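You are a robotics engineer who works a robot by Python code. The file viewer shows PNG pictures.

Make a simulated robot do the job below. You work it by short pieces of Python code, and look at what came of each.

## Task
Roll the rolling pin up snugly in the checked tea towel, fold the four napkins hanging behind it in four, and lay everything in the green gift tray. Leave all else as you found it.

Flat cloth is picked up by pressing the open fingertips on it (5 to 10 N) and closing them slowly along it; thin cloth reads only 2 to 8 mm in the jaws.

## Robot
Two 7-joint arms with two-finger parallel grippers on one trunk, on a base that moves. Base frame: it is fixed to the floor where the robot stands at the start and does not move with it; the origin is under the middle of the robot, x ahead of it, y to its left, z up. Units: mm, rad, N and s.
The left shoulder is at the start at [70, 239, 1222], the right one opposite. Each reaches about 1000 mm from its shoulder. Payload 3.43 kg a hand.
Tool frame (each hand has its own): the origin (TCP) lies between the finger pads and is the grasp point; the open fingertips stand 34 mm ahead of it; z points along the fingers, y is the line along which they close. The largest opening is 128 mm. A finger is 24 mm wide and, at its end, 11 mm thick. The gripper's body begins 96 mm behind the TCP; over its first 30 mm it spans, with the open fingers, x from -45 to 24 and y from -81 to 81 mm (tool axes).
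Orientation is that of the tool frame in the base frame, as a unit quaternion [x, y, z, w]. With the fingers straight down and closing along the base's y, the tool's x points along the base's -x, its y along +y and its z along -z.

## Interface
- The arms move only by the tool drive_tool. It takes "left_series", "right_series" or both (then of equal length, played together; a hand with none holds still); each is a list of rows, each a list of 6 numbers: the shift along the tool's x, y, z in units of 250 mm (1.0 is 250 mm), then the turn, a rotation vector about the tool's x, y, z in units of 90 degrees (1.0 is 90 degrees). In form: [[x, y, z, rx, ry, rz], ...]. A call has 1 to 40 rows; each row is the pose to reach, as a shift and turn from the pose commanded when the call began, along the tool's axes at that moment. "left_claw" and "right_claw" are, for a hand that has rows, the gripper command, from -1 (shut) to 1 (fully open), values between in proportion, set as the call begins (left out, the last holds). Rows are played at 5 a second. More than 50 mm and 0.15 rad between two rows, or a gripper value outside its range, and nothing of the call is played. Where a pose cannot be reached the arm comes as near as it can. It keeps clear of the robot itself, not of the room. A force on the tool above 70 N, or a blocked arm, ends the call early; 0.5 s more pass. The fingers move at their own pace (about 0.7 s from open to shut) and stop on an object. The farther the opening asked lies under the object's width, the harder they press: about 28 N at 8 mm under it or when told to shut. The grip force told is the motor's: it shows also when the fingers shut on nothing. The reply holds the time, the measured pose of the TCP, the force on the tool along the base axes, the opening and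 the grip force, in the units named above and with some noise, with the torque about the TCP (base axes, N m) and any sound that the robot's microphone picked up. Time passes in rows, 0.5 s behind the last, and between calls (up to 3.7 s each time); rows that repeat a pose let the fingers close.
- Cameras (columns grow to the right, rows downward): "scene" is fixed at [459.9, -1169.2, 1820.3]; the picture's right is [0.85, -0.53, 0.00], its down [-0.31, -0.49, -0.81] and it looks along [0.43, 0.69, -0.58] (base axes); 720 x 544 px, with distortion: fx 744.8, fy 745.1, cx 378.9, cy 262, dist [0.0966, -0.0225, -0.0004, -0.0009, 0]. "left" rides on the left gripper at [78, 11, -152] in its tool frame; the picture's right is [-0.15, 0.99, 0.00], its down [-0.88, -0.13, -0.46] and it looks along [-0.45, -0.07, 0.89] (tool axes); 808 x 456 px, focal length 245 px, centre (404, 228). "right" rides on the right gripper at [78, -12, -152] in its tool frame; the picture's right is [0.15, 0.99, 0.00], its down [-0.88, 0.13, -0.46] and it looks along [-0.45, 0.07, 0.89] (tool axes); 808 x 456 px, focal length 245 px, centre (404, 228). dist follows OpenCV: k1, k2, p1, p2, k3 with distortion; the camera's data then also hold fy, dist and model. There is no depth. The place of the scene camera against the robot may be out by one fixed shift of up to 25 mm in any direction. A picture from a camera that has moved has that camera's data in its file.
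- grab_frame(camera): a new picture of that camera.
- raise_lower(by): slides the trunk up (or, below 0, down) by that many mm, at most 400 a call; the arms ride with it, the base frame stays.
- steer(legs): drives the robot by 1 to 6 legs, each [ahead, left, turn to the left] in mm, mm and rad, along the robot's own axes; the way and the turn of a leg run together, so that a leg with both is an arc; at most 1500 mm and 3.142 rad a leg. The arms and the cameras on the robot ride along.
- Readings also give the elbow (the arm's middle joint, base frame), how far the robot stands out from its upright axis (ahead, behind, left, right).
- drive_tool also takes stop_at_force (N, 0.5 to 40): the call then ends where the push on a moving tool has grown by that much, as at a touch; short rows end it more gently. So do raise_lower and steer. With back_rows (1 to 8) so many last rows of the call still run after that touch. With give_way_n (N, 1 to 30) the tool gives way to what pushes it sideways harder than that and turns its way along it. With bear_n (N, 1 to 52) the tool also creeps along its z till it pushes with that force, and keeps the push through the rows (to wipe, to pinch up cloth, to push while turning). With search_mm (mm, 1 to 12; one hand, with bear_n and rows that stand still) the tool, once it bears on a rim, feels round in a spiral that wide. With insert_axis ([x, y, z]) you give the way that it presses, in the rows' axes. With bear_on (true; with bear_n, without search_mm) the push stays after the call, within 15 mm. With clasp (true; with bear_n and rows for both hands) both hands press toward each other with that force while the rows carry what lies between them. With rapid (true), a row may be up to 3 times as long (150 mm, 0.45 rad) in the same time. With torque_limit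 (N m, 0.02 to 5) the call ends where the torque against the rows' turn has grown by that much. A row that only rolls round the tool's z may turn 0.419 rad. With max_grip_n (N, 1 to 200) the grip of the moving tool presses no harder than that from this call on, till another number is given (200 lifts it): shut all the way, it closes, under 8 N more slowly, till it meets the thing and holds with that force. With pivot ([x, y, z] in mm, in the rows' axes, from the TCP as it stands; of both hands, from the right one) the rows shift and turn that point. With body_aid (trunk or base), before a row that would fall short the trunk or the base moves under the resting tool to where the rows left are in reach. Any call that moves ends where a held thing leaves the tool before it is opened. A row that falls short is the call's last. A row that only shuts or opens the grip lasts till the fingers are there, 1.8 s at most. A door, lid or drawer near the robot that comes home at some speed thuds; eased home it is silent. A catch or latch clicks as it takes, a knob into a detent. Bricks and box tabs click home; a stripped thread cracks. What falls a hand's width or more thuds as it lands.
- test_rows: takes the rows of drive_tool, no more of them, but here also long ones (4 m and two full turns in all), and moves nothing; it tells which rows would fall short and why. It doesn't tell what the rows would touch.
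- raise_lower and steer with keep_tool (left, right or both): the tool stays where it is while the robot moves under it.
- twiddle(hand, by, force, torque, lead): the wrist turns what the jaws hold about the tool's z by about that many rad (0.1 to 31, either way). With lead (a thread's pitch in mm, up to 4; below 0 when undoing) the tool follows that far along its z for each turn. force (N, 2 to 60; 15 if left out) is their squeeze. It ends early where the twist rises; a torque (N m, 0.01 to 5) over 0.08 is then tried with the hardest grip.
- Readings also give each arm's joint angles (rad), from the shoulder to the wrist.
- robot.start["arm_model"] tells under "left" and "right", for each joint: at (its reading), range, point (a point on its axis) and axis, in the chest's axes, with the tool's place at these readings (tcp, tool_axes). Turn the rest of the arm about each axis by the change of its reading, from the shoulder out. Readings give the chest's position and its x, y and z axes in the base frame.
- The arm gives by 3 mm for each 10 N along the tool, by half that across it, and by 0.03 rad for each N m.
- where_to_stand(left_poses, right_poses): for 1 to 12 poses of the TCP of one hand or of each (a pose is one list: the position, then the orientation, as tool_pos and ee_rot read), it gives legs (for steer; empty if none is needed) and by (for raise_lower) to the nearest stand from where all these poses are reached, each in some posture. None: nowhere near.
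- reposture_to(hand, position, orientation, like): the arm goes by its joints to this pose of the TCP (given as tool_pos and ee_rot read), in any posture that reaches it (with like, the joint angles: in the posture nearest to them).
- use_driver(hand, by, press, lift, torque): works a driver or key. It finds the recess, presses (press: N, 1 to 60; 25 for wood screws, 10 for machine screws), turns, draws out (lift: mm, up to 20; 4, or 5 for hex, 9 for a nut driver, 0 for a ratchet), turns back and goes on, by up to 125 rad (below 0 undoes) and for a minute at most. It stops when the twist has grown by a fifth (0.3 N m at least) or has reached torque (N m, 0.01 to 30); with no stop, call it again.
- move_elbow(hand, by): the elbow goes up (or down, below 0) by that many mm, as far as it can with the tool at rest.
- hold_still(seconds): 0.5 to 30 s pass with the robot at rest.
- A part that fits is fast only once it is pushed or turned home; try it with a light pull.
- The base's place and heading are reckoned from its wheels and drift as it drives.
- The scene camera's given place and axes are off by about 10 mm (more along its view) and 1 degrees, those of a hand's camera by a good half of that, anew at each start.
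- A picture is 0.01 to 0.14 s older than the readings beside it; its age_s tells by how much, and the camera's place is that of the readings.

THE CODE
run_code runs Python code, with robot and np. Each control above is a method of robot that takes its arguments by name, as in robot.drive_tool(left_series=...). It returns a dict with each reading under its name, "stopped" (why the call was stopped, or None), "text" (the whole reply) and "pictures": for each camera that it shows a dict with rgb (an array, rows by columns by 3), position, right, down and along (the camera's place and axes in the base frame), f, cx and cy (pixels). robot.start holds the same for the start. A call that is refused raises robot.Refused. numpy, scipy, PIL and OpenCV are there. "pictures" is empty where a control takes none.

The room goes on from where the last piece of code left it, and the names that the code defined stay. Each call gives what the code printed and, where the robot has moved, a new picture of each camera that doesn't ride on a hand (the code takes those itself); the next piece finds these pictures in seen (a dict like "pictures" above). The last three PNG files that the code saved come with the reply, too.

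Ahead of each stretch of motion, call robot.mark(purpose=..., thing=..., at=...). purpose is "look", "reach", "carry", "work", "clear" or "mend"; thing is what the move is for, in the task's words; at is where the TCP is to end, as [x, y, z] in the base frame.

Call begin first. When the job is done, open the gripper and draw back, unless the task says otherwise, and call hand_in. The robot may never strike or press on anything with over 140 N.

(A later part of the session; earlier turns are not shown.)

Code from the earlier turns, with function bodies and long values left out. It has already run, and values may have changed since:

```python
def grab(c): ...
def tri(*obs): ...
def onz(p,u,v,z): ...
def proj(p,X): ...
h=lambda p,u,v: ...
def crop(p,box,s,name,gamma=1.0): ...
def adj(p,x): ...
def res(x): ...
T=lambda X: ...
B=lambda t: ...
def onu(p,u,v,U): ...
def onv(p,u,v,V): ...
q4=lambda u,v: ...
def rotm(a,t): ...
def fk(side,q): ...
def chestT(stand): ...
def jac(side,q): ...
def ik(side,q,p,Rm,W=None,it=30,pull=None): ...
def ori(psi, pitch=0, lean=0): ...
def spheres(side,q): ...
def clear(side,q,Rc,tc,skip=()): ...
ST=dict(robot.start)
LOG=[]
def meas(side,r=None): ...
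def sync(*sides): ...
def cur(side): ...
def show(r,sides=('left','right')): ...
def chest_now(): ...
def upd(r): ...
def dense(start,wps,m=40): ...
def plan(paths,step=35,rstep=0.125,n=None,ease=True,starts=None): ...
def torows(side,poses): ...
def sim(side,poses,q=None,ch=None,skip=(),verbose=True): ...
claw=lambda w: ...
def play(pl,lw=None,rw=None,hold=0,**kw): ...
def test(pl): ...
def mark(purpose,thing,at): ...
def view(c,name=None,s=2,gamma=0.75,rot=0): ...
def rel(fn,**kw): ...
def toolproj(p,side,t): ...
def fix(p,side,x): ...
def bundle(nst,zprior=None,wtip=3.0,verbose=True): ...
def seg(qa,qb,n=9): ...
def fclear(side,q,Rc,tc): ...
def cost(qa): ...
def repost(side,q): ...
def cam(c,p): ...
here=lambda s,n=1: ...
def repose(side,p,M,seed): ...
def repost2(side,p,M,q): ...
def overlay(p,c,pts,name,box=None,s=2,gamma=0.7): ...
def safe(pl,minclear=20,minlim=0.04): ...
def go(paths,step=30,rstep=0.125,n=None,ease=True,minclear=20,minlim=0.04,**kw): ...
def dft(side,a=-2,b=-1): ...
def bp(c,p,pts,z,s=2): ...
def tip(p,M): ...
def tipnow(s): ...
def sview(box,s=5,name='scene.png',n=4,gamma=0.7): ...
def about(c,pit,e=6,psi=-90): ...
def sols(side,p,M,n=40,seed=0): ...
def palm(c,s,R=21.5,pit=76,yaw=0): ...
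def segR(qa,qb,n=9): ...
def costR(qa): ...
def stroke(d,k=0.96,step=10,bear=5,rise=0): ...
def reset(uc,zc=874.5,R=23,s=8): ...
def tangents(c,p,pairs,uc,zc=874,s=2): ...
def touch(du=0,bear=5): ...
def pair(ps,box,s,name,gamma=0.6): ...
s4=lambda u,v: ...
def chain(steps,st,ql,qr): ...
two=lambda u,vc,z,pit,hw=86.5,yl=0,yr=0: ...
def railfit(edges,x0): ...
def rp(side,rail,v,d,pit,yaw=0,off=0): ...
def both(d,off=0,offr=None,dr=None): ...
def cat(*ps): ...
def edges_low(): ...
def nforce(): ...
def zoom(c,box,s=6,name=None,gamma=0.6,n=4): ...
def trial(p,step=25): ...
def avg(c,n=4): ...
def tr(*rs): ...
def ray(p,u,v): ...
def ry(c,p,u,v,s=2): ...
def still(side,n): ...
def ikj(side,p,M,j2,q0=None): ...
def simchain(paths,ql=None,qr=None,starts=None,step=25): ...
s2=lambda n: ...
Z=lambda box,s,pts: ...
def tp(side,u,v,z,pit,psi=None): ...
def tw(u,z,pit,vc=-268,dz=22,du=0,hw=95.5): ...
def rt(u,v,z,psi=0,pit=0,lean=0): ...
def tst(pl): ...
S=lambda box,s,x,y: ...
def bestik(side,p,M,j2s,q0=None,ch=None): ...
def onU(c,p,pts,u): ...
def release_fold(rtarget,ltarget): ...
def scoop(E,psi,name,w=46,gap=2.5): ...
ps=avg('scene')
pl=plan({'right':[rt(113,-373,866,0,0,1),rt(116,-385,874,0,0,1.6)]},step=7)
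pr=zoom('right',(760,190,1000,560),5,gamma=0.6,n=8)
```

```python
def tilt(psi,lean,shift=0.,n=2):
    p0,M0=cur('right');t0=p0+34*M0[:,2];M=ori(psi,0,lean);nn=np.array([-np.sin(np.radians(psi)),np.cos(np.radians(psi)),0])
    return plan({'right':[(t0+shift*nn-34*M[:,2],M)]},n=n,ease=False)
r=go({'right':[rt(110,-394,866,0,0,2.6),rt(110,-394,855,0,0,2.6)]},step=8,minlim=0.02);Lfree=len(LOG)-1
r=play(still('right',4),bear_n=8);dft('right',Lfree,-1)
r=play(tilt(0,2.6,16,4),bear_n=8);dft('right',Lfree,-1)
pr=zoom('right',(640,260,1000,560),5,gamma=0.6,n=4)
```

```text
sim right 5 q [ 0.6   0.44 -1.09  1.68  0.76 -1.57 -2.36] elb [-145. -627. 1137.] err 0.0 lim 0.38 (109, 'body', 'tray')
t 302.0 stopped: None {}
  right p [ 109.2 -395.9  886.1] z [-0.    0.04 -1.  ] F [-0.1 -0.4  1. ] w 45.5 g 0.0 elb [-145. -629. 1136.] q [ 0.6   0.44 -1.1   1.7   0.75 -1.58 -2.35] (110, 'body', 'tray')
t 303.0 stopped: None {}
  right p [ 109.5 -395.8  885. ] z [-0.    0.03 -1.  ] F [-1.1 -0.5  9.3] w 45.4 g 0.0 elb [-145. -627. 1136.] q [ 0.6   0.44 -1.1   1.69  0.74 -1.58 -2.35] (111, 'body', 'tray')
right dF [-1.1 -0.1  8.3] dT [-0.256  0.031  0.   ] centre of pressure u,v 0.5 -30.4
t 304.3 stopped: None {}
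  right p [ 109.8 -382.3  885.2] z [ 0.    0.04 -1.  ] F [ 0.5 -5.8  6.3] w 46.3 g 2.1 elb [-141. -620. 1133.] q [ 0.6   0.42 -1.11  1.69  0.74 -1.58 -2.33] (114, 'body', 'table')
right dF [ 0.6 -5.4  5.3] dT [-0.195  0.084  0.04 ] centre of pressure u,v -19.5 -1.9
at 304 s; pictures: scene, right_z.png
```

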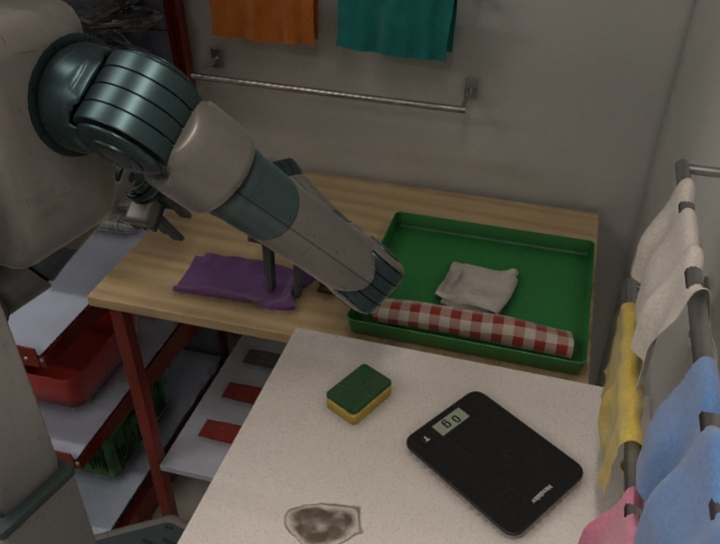

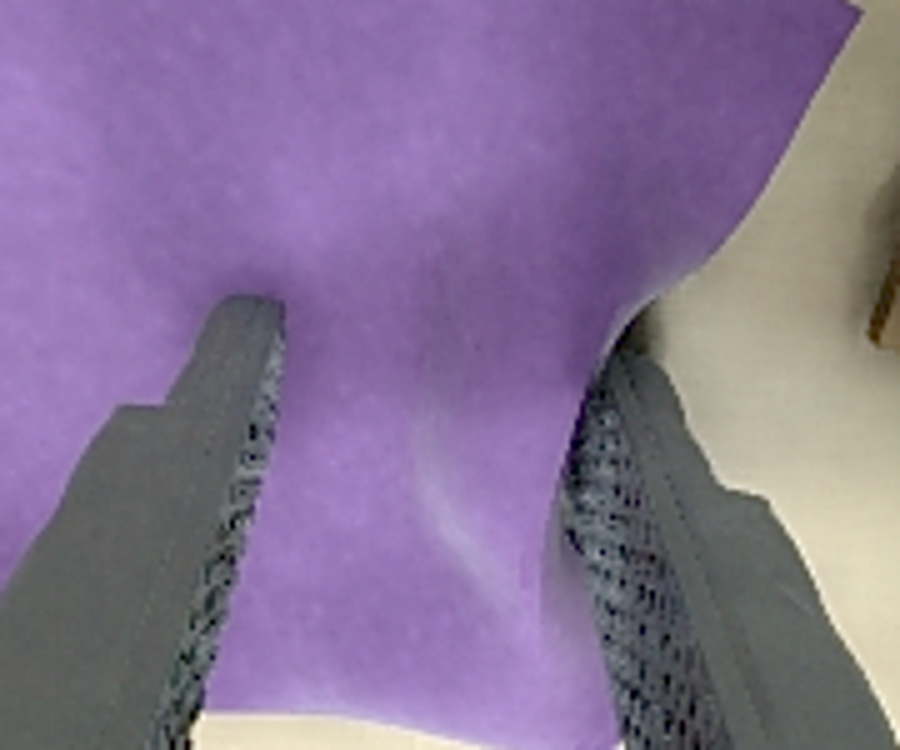

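```python
pr=view('right')
```

```text
at 304 s; pictures: right.png
```

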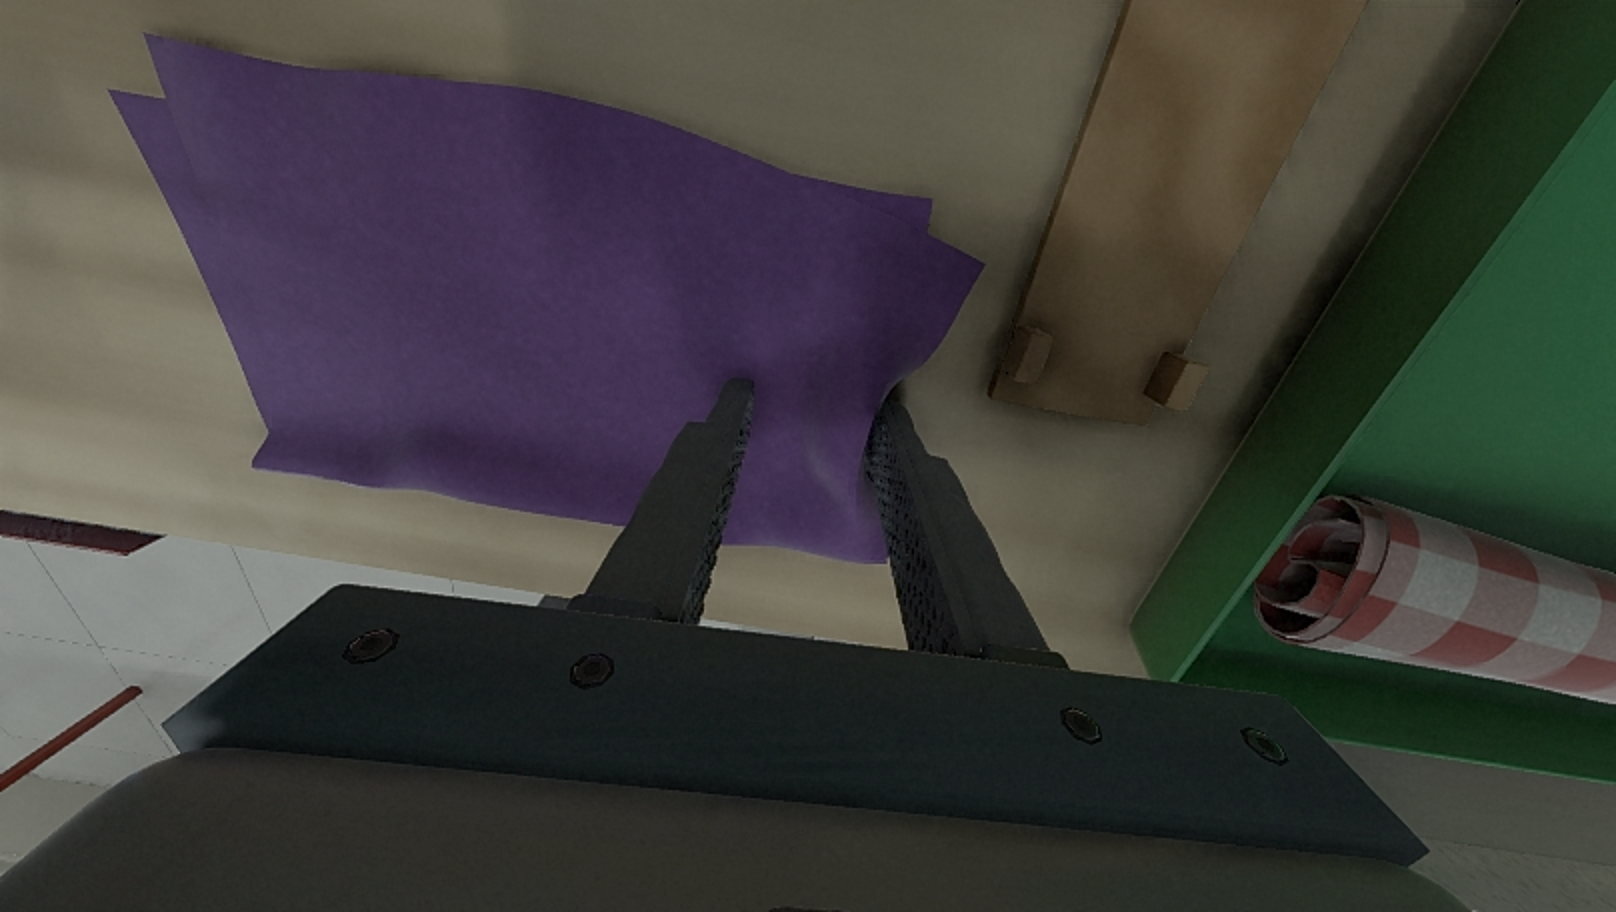

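```python
print(bp('right',pr,[(932,199),(985,264),(108,89)],852))
mark('work','purple napkin',[110,-382,885])
r=play(tilt(0,1.7,0,2),bear_n=9);dft('right',Lfree,-1)
r=play(still('right',2),rw=28,bear_n=9);dft('right',Lfree,-1)
pr=zoom('right',(640,260,1000,560),5,gamma=0.6,n=4)
```

```text
[[ 191.1 -406.5  852. ]
 [ 175.2 -429.   852. ]
 [ 180.4 -148.3  852. ]]
t 304.9 stopped: None {}
  right p [ 110.1 -382.1  885.1] z [ 0.    0.03 -1.  ] F [ 0.2 -6.1  8. ] w 46.4 g 2.7 elb [-140. -618. 1133.] q [ 0.6   0.42 -1.11  1.69  0.74 -1.59 -2.33] (114, 'body', 'table')
right dF [ 0.2 -5.8  7. ] dT [-0.381  0.146  0.02 ] centre of pressure u,v -22.1 -26.3
t 306.2 stopped: stopped in row 2 (right hand): the held thing left the tool; the commanded pose is now the measured one {}
  right p [ 110.8 -380.4  885.1] z [-0.    0.04 -1.  ] F [-0.5 -0.8  1.2] w 27.4 g 0.0 elb [-140. -618. 1133.] q [ 0.6   0.42 -1.11  1.69  0.74 -1.58 -2.32] (114, 'body', 'table')
right dF [-0.4 -0.4  0.2] dT [ 0.066 -0.047 -0.03 ] centre of pressure u,v 302.6 403.7
at 306 s; pictures: scene, right_z.png
```

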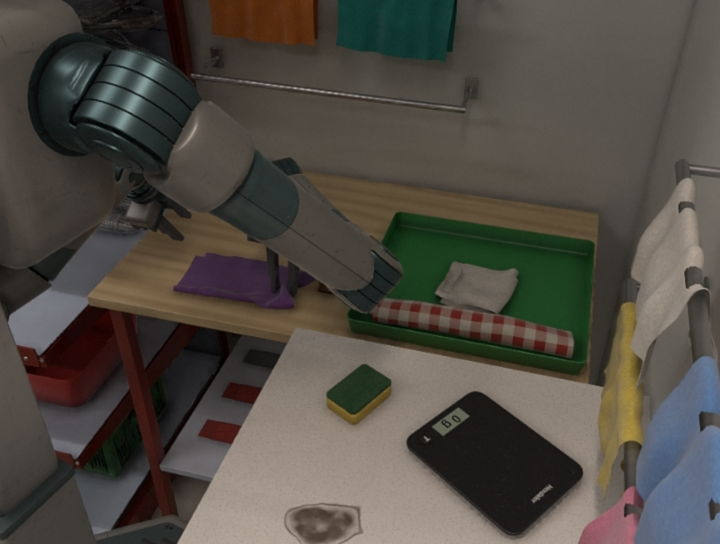

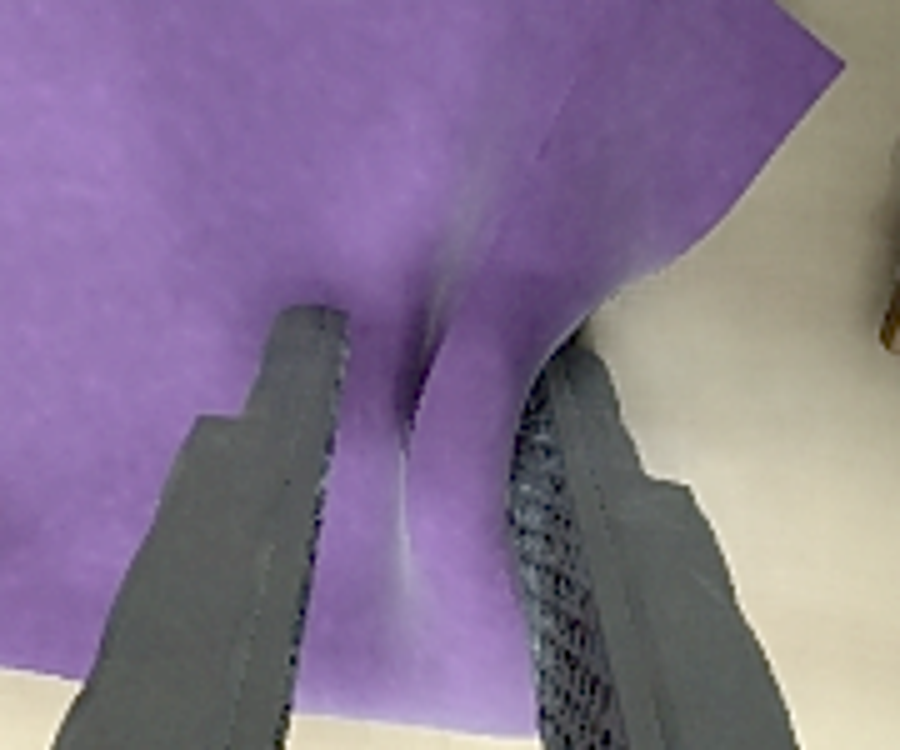

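```python
print(cur('right')[1][:,2].round(3))
r=play(tilt(0,2.1,0,3),bear_n=9);dft('right',Lfree,-1)
r=play(still('right',6),rw=0,bear_n=9,max_grip_n=22)
pr=zoom('right',(640,180,1040,560),5,gamma=0.6,n=4)
```

```text
[-0.002  0.039 -0.999]
t 307.4 stopped: None {}
  right p [ 110.6 -380.4  884.8] z [ 0.    0.04 -1.  ] F [-0.8 -1.6  9.9] w 27.4 g 0.0 elb [-140. -618. 1134.] q [ 0.6   0.42 -1.11  1.69  0.74 -1.58 -2.33] (114, 'body', 'table')
right dF [-0.7 -1.2  8.9] dT [ 0.138  0.091 -0.01 ] centre of pressure u,v -7.4 20.2
t 309.1 stopped: None {}
  right p [ 110.9 -379.5  885.1] z [ 0.01  0.04 -1.  ] F [-0.2  2.3  8.5] w 13.1 g 17.8 elb [-140. -619. 1133.] q [ 0.6   0.42 -1.11  1.69  0.74 -1.57 -2.33] (114, 'body', 'table')
at 309 s; pictures: scene, right_z.png
```

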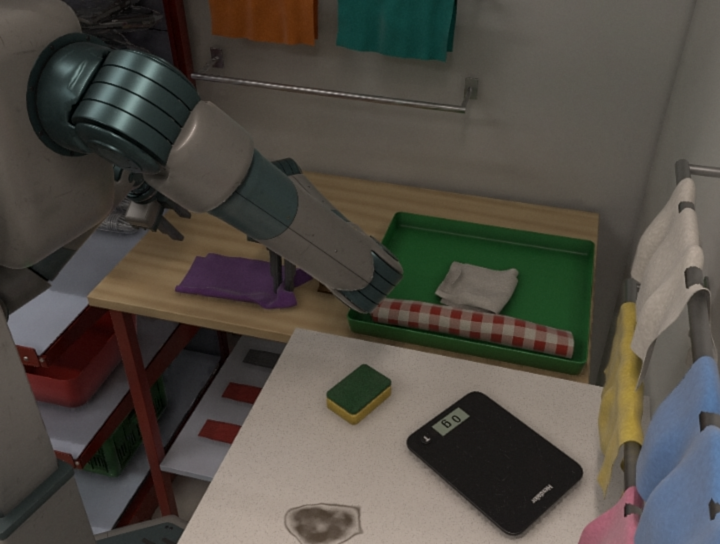

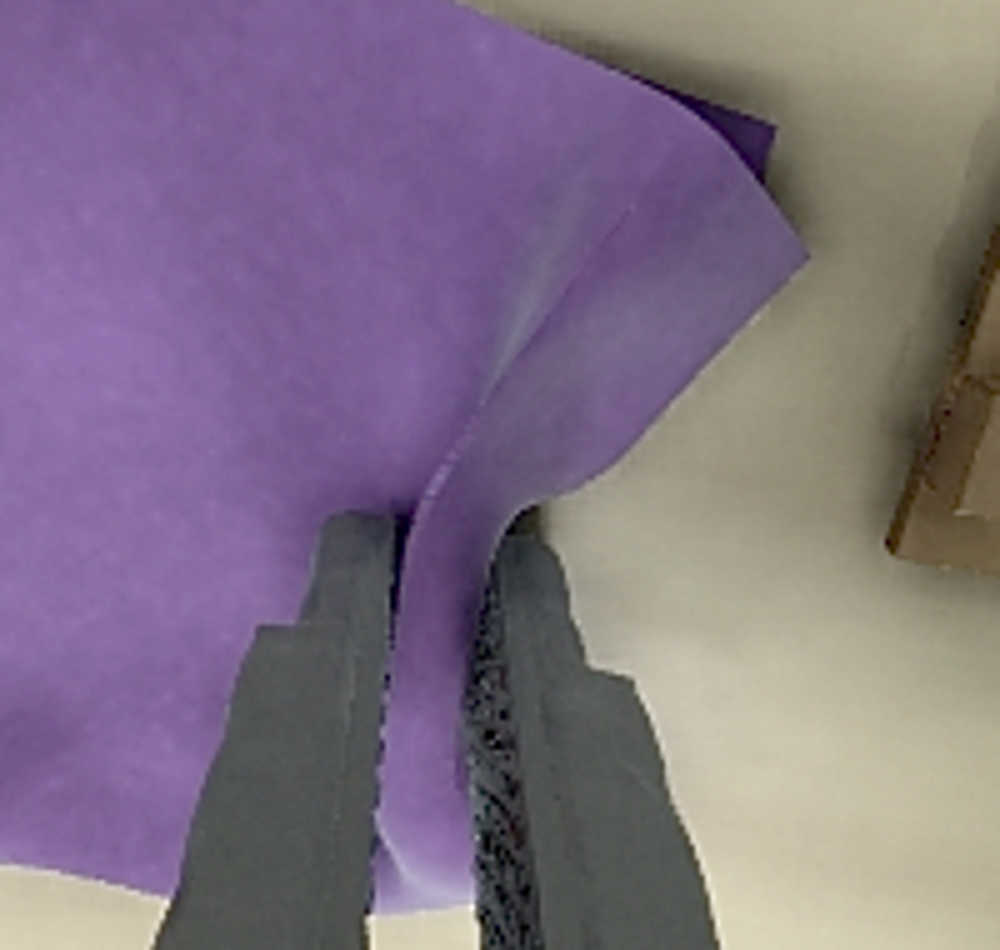

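```python
mark('carry','purple napkin',[180,-700,1010])
r=go({'right':[rt(111,-378,866,0,0,1),rt(120,-382,902,0,0,0)]},step=9,minlim=0.02)
pr=view('right');sview((160,220,360,330),6)
```

```text
sim right 7 q [ 0.67  0.41 -1.09  1.75  0.78 -1.7  -2.29] elb [-120. -620. 1151.] err 0.0 lim 0.3 (116, 'body', 'table')
t 310.9 stopped: None {}
  right p [ 119.8 -383.1  932.1] z [-0.01 -0.01 -1.  ] F [-0.3  0.4  0.5] w 13.0 g 17.4 elb [-118. -621. 1150.] q [ 0.67  0.41 -1.11  1.75  0.78 -1.71 -2.28] (158, 'body', 'tray')
at 311 s; pictures: scene, right.png, scene.png
```

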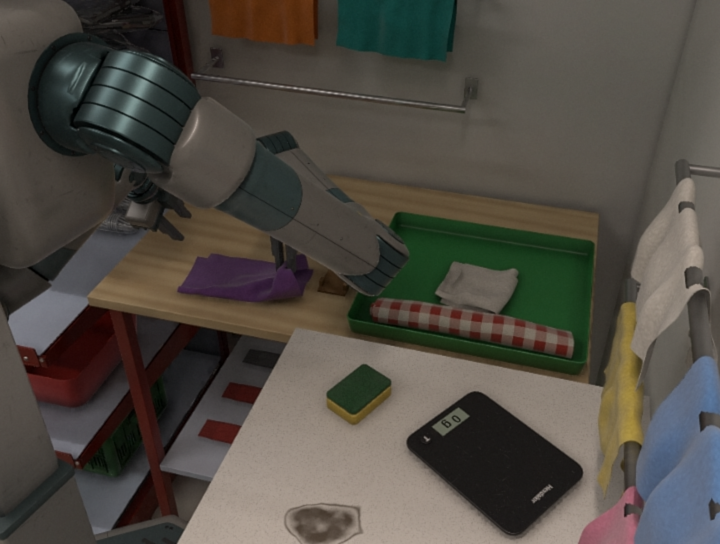

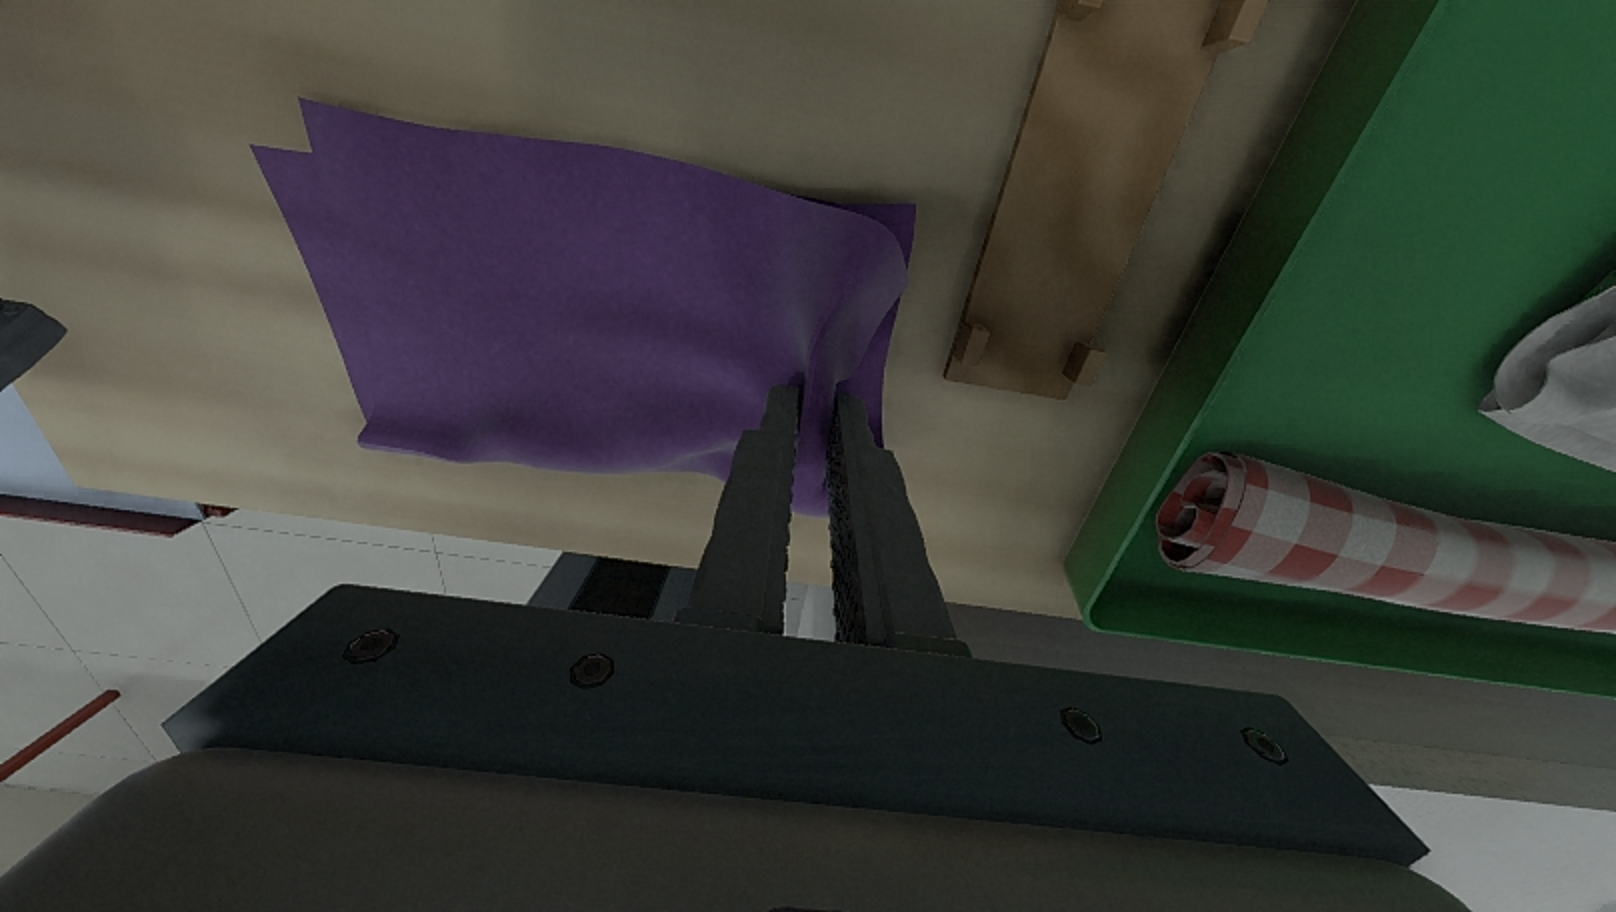

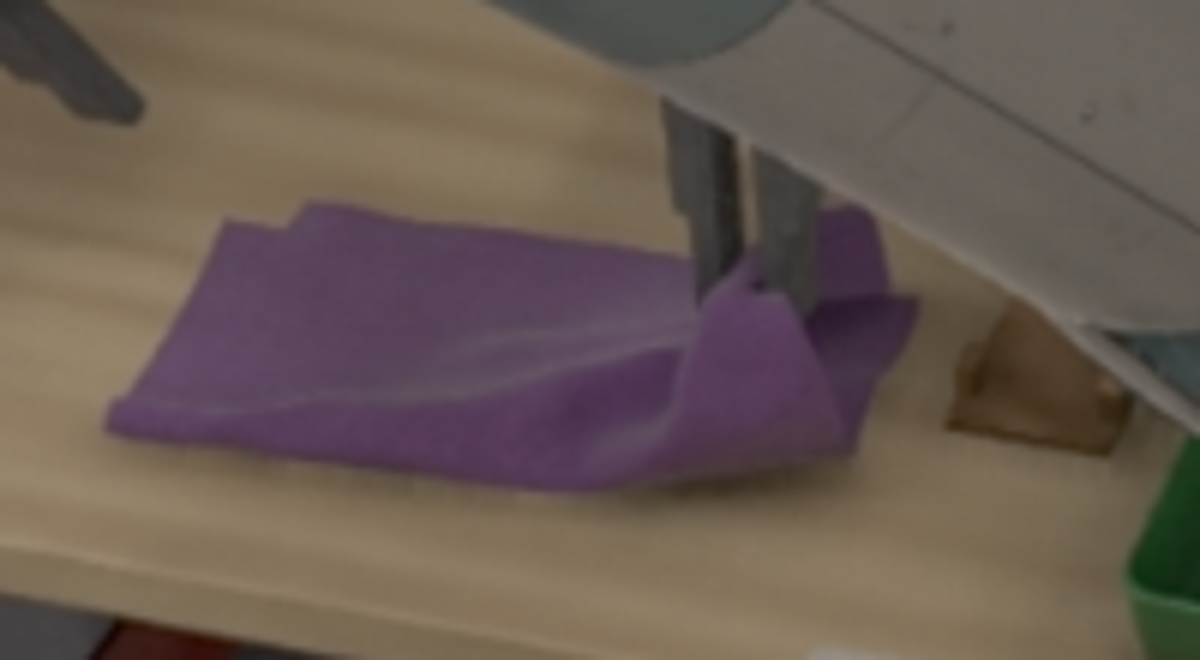

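```python
pr=avg('right')
print(bp('right',pr,[(915,204),(900,295),(886,345),(882,400),(883,445),(250,145),(298,97),(358,442)],851.5))
print(bp('right',pr,[(907,280)],890))
```

```text
[[ 199.6 -412.5  851.5]
 [ 164.2 -415.2  851.5]
 [ 141.6 -414.3  851.5]
 [ 115.1 -418.7  851.5]
 [  91.5 -424.7  851.5]
 [ 178.1 -153.2  851.5]
 [ 197.2 -176.4  851.5]
 [  49.8 -161.2  851.5]]
[[ 174.8 -408.7  890. ]]
at 311 s; pictures: none, as the robot has not moved
```

```python
import inspect
pS=sview((100,150,560,480),3,'scene.png')
pR=view('right');pL=view('left')
print(cur('right'),cur('left'))
print({k:ST[k] for k in ST if 'right' in k and 'joint' not in k})
```

```text
(array([ 120., -382.,  936.]), array([[ 1.,  0.,  0.],
       [-0., -1.,  0.],
       [ 0., -0., -1.]])) (array([ 130.98744128, -145.        ,  973.18727747]), array([[-0.        ,  0.82903757,  0.5591929 ],
       [ 1.        ,  0.        ,  0.        ],
       [ 0.        ,  0.5591929 , -0.82903757]]))
{'right_tool_pos': [937.1, -49.2, 932.1], 'right_ee_rot': [0.931, 0.365, -0.003, 0.004], 'right_contact_force': [-0.5, 0.1, 0.5], 'right_ft_torque': [-0.01, -0.11, 0.0], 'right_width': 13.0, 'right_grasp_force': 17.4, 'right_elbow': [923.0, -385.0, 1150.0], 'right_mean force': [-1.68, 1.33, 9.03], 'stopped in row 8 (right hand)': "the force on the tool changed by as much as was asked; the commanded pose now lies on the row's line, as far along as the tool got", 'stopped in row 3 (right hand)': "the force on the tool changed by as much as was asked; the commanded pose now lies on the row's line, as far along as the tool got", 'stopped in row 6 (right hand)': "the force on the tool changed by as much as was asked; the commanded pose now lies on the row's line, as far along as the tool got", 'stopped in row 2 (right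 hand)': 'the held thing left the tool; the commanded pose is now the measured one'}
at 311 s; pictures: scene.png, right.png, left.png
```

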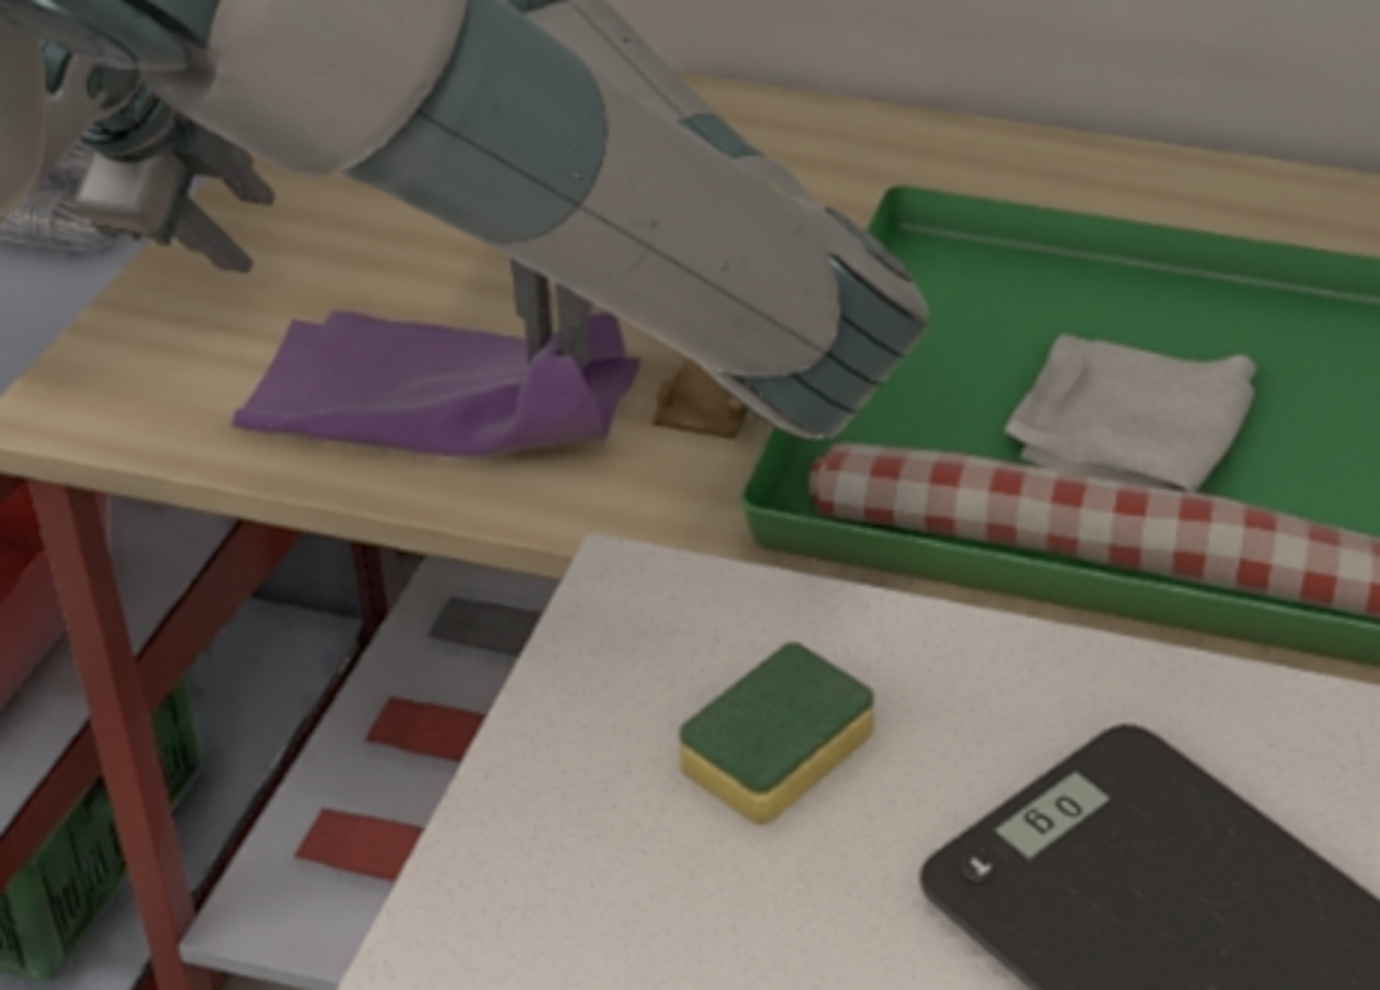

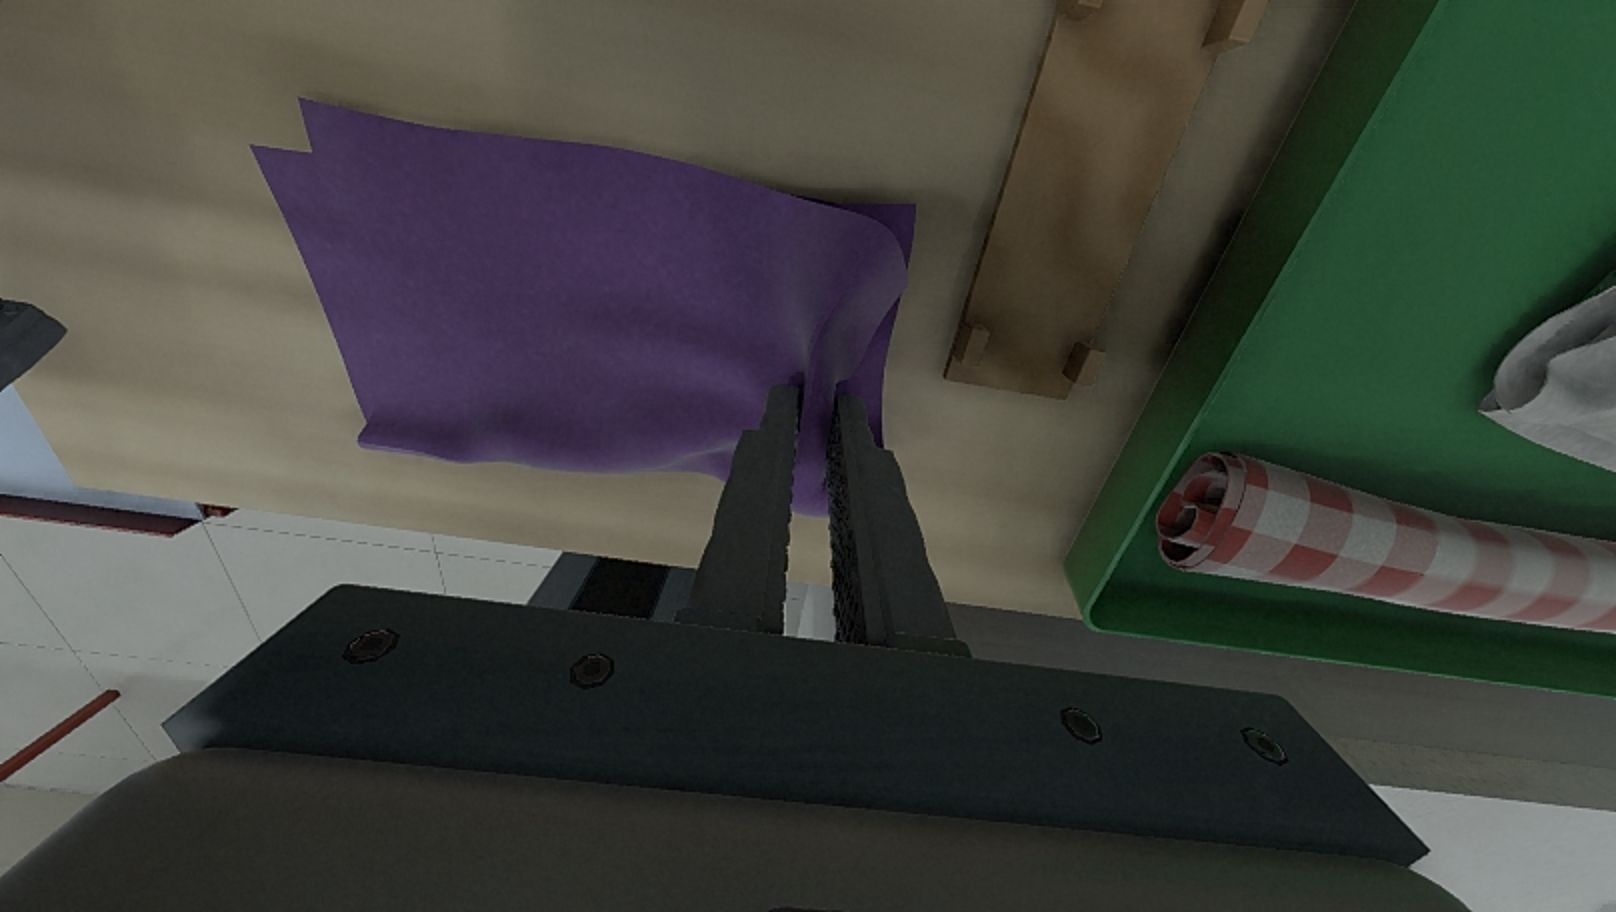

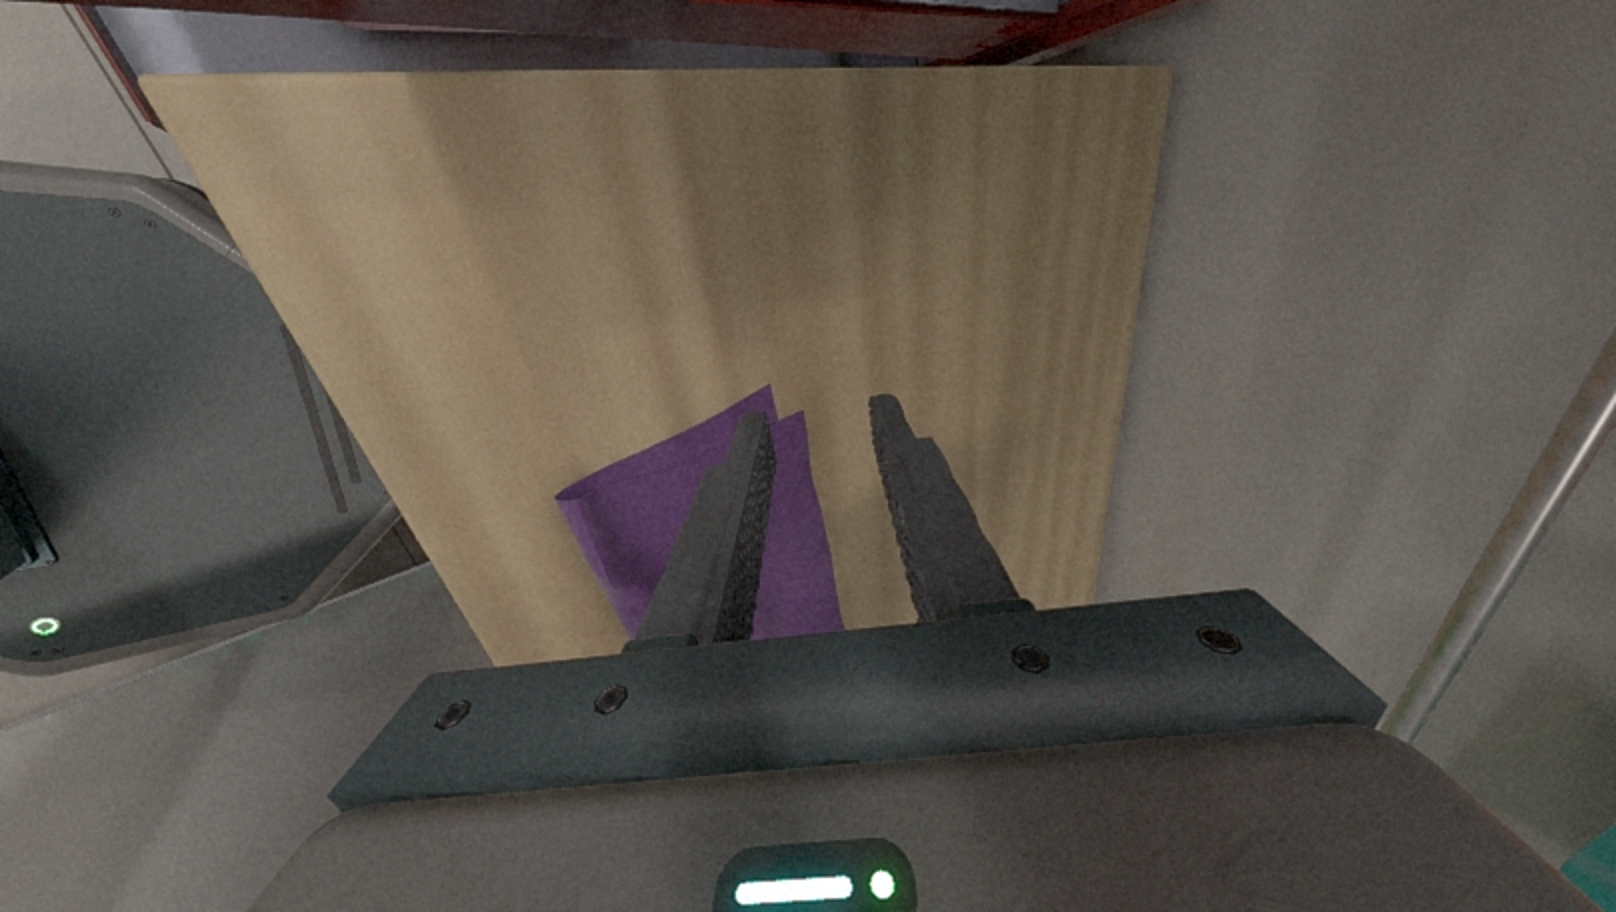

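```python
mark('mend','purple napkin',(116,-392,885))
go({'right':[rt(117,-391,872,0,0,1.15),rt(116,-392,856,0,0,1.15)]},step=12,minlim=0.02)
play(still('right',5),bear_n=6);dft('right')
play(still('right',3),rw=45,bear_n=6,max_grip_n=200);dft('right',-3,-1)
print(cur('right'))
pR=zoom('right',(600,150,1100,560),6,'right_z.png');pS=sview((200,220,340,320),8)
```

```text
sim right 5 q [ 0.62  0.43 -1.11  1.67  0.75 -1.59 -2.35] elb [-136. -623. 1141.] err 0.0 lim 0.32 (115, 'body', 'tray')
t 312.2 stopped: None {}
  right p [ 115.2 -393.7  888.4] z [-0.01  0.02 -1.  ] F [ 0.2 -0.7  5.7] w 12.7 g 16.8 elb [-134. -625. 1141.] q [ 0.62  0.43 -1.12  1.68  0.76 -1.59 -2.34] (116, 'body', 'tray')
t 313.4 stopped: None {}
  right p [ 115.4 -393.7  888.3] z [-0.01  0.02 -1.  ] F [ 0.2 -0.7  5.9] w 12.7 g 17.3 elb [-134. -625. 1141.] q [ 0.62  0.43 -1.12  1.68  0.76 -1.59 -2.34] (116, 'body', 'tray')
right dF [0.  0.  0.2] dT [0.028 0.015 0.   ] centre of pressure u,v -76.7 138.3
t 314.4 stopped: None {}
  right p [ 115.6 -394.2  885.5] z [-0.    0.01 -1.  ] F [-0.8 -0.4  3.5] w 44.8 g 0.5 elb [-134. -624. 1140.] q [ 0.62  0.43 -1.13  1.67  0.75 -1.59 -2.34] (114, 'body', 'tray')
right dF [-0.9  0.3 -2.2] dT [-0.184 -0.008 -0.03 ] centre of pressure u,v -18.0 88.3
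(array([ 115.59645246, -394.16051642,  885.5       ]), array([[ 0.999978  ,  0.00480005, -0.00457788],
       [ 0.0048472 , -0.99993473,  0.01034585],
       [-0.00452792, -0.01036781, -0.999936  ]]))
at 315 s; pictures: scene, right_z.png, scene.png
```

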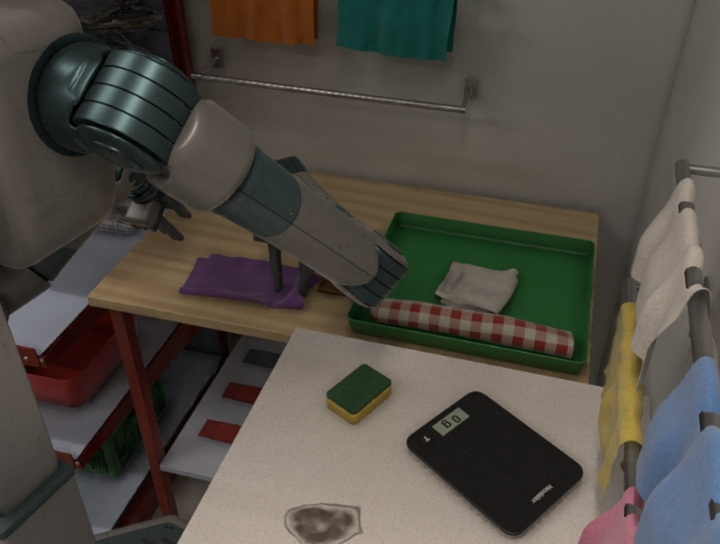

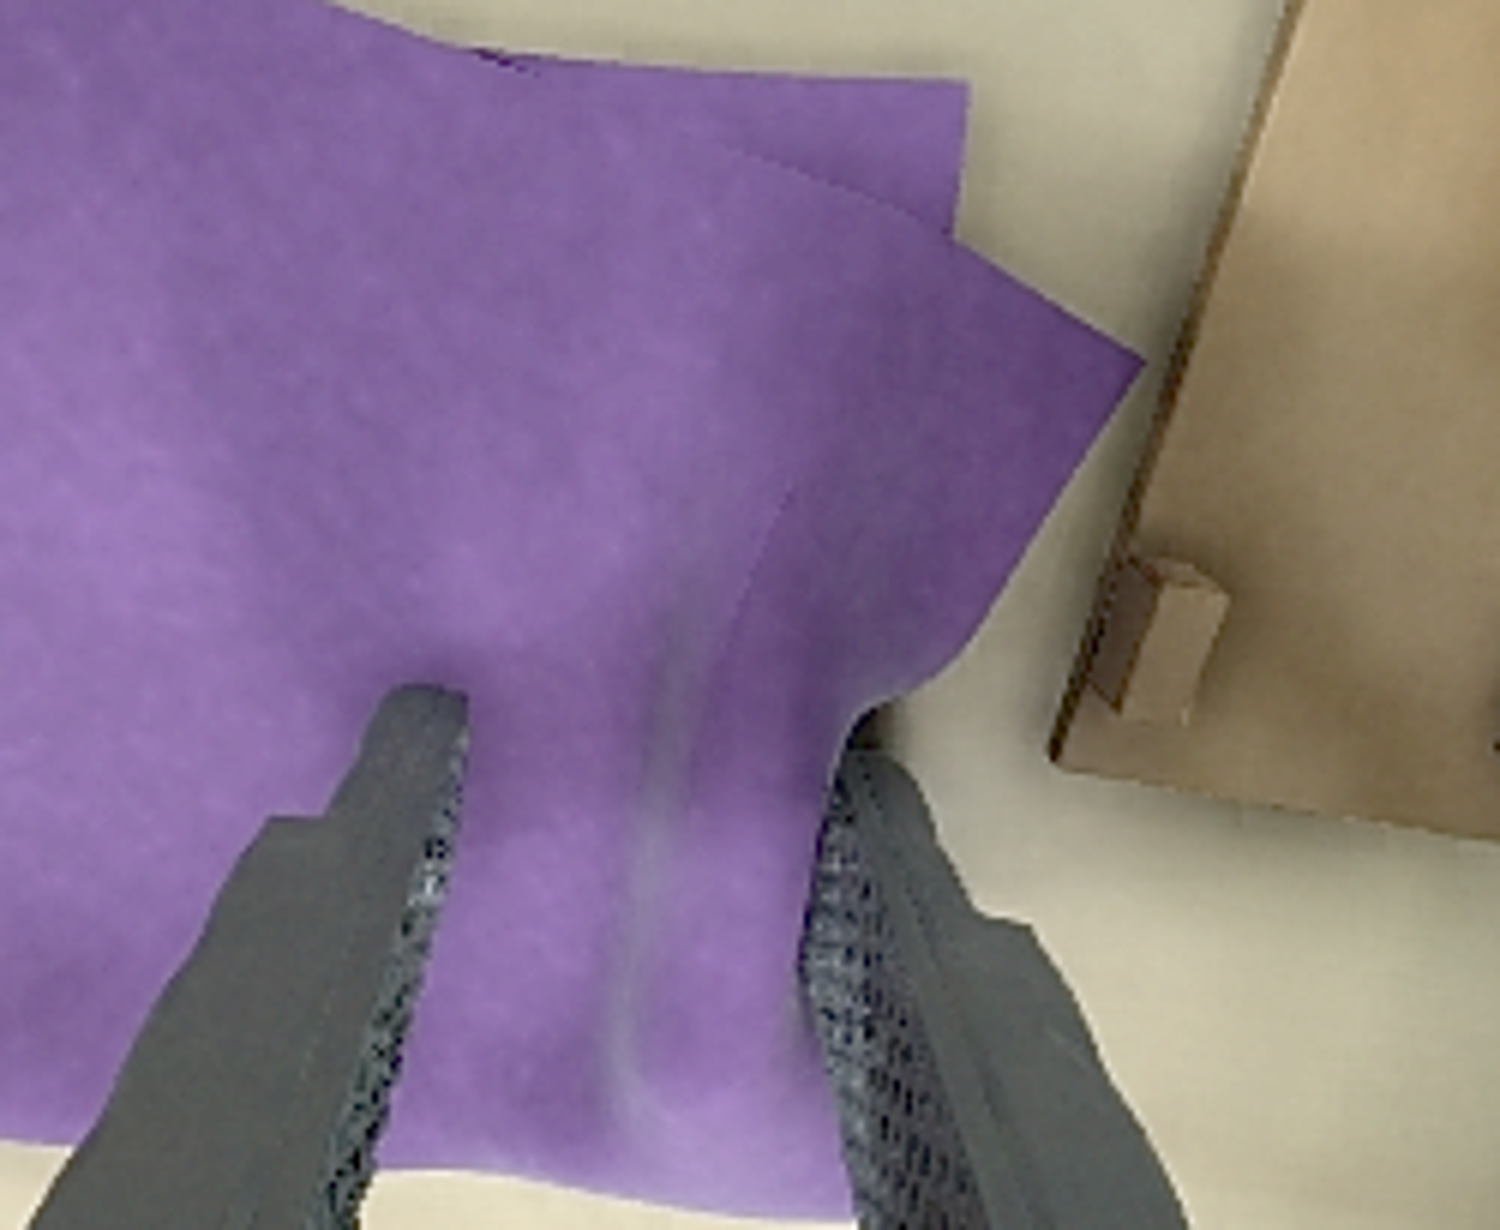

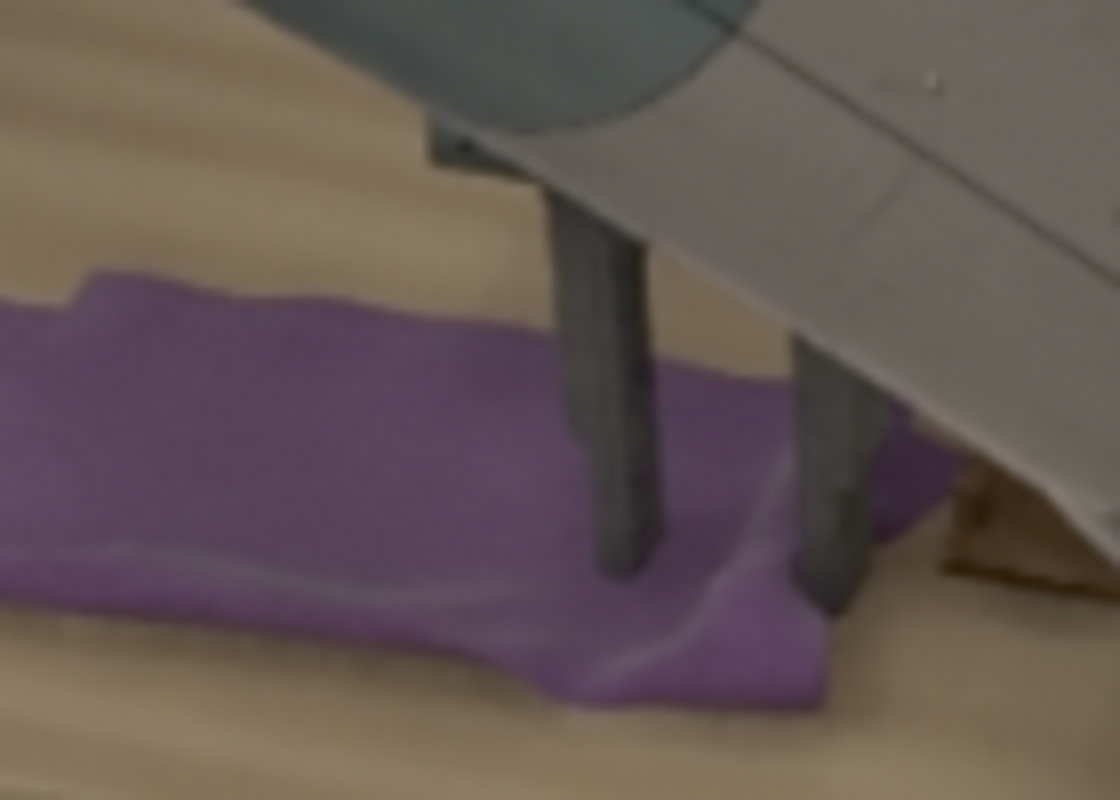

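```python
pR=zoom('right',(840,340,960,460),18,'right_z.png',gamma=0.45,n=10)
box=(600,150,1100,560)
f=lambda x,y:(600+x/3,150+y/3)
print(bp('right',pR,[f(968,85),f(950,240),f(890,745),f(845,760),f(465,705),f(1145,360)],851))
```

```text
[[ 201.7 -414.9  851. ]
 [ 187.1 -416.8  851. ]
 [ 129.  -424.5  851. ]
 [ 126.  -419.4  851. ]
 [ 125.3 -370.4  851. ]
 [ 178.7 -441.7  851. ]]
at 315 s; pictures: right_z.png
```

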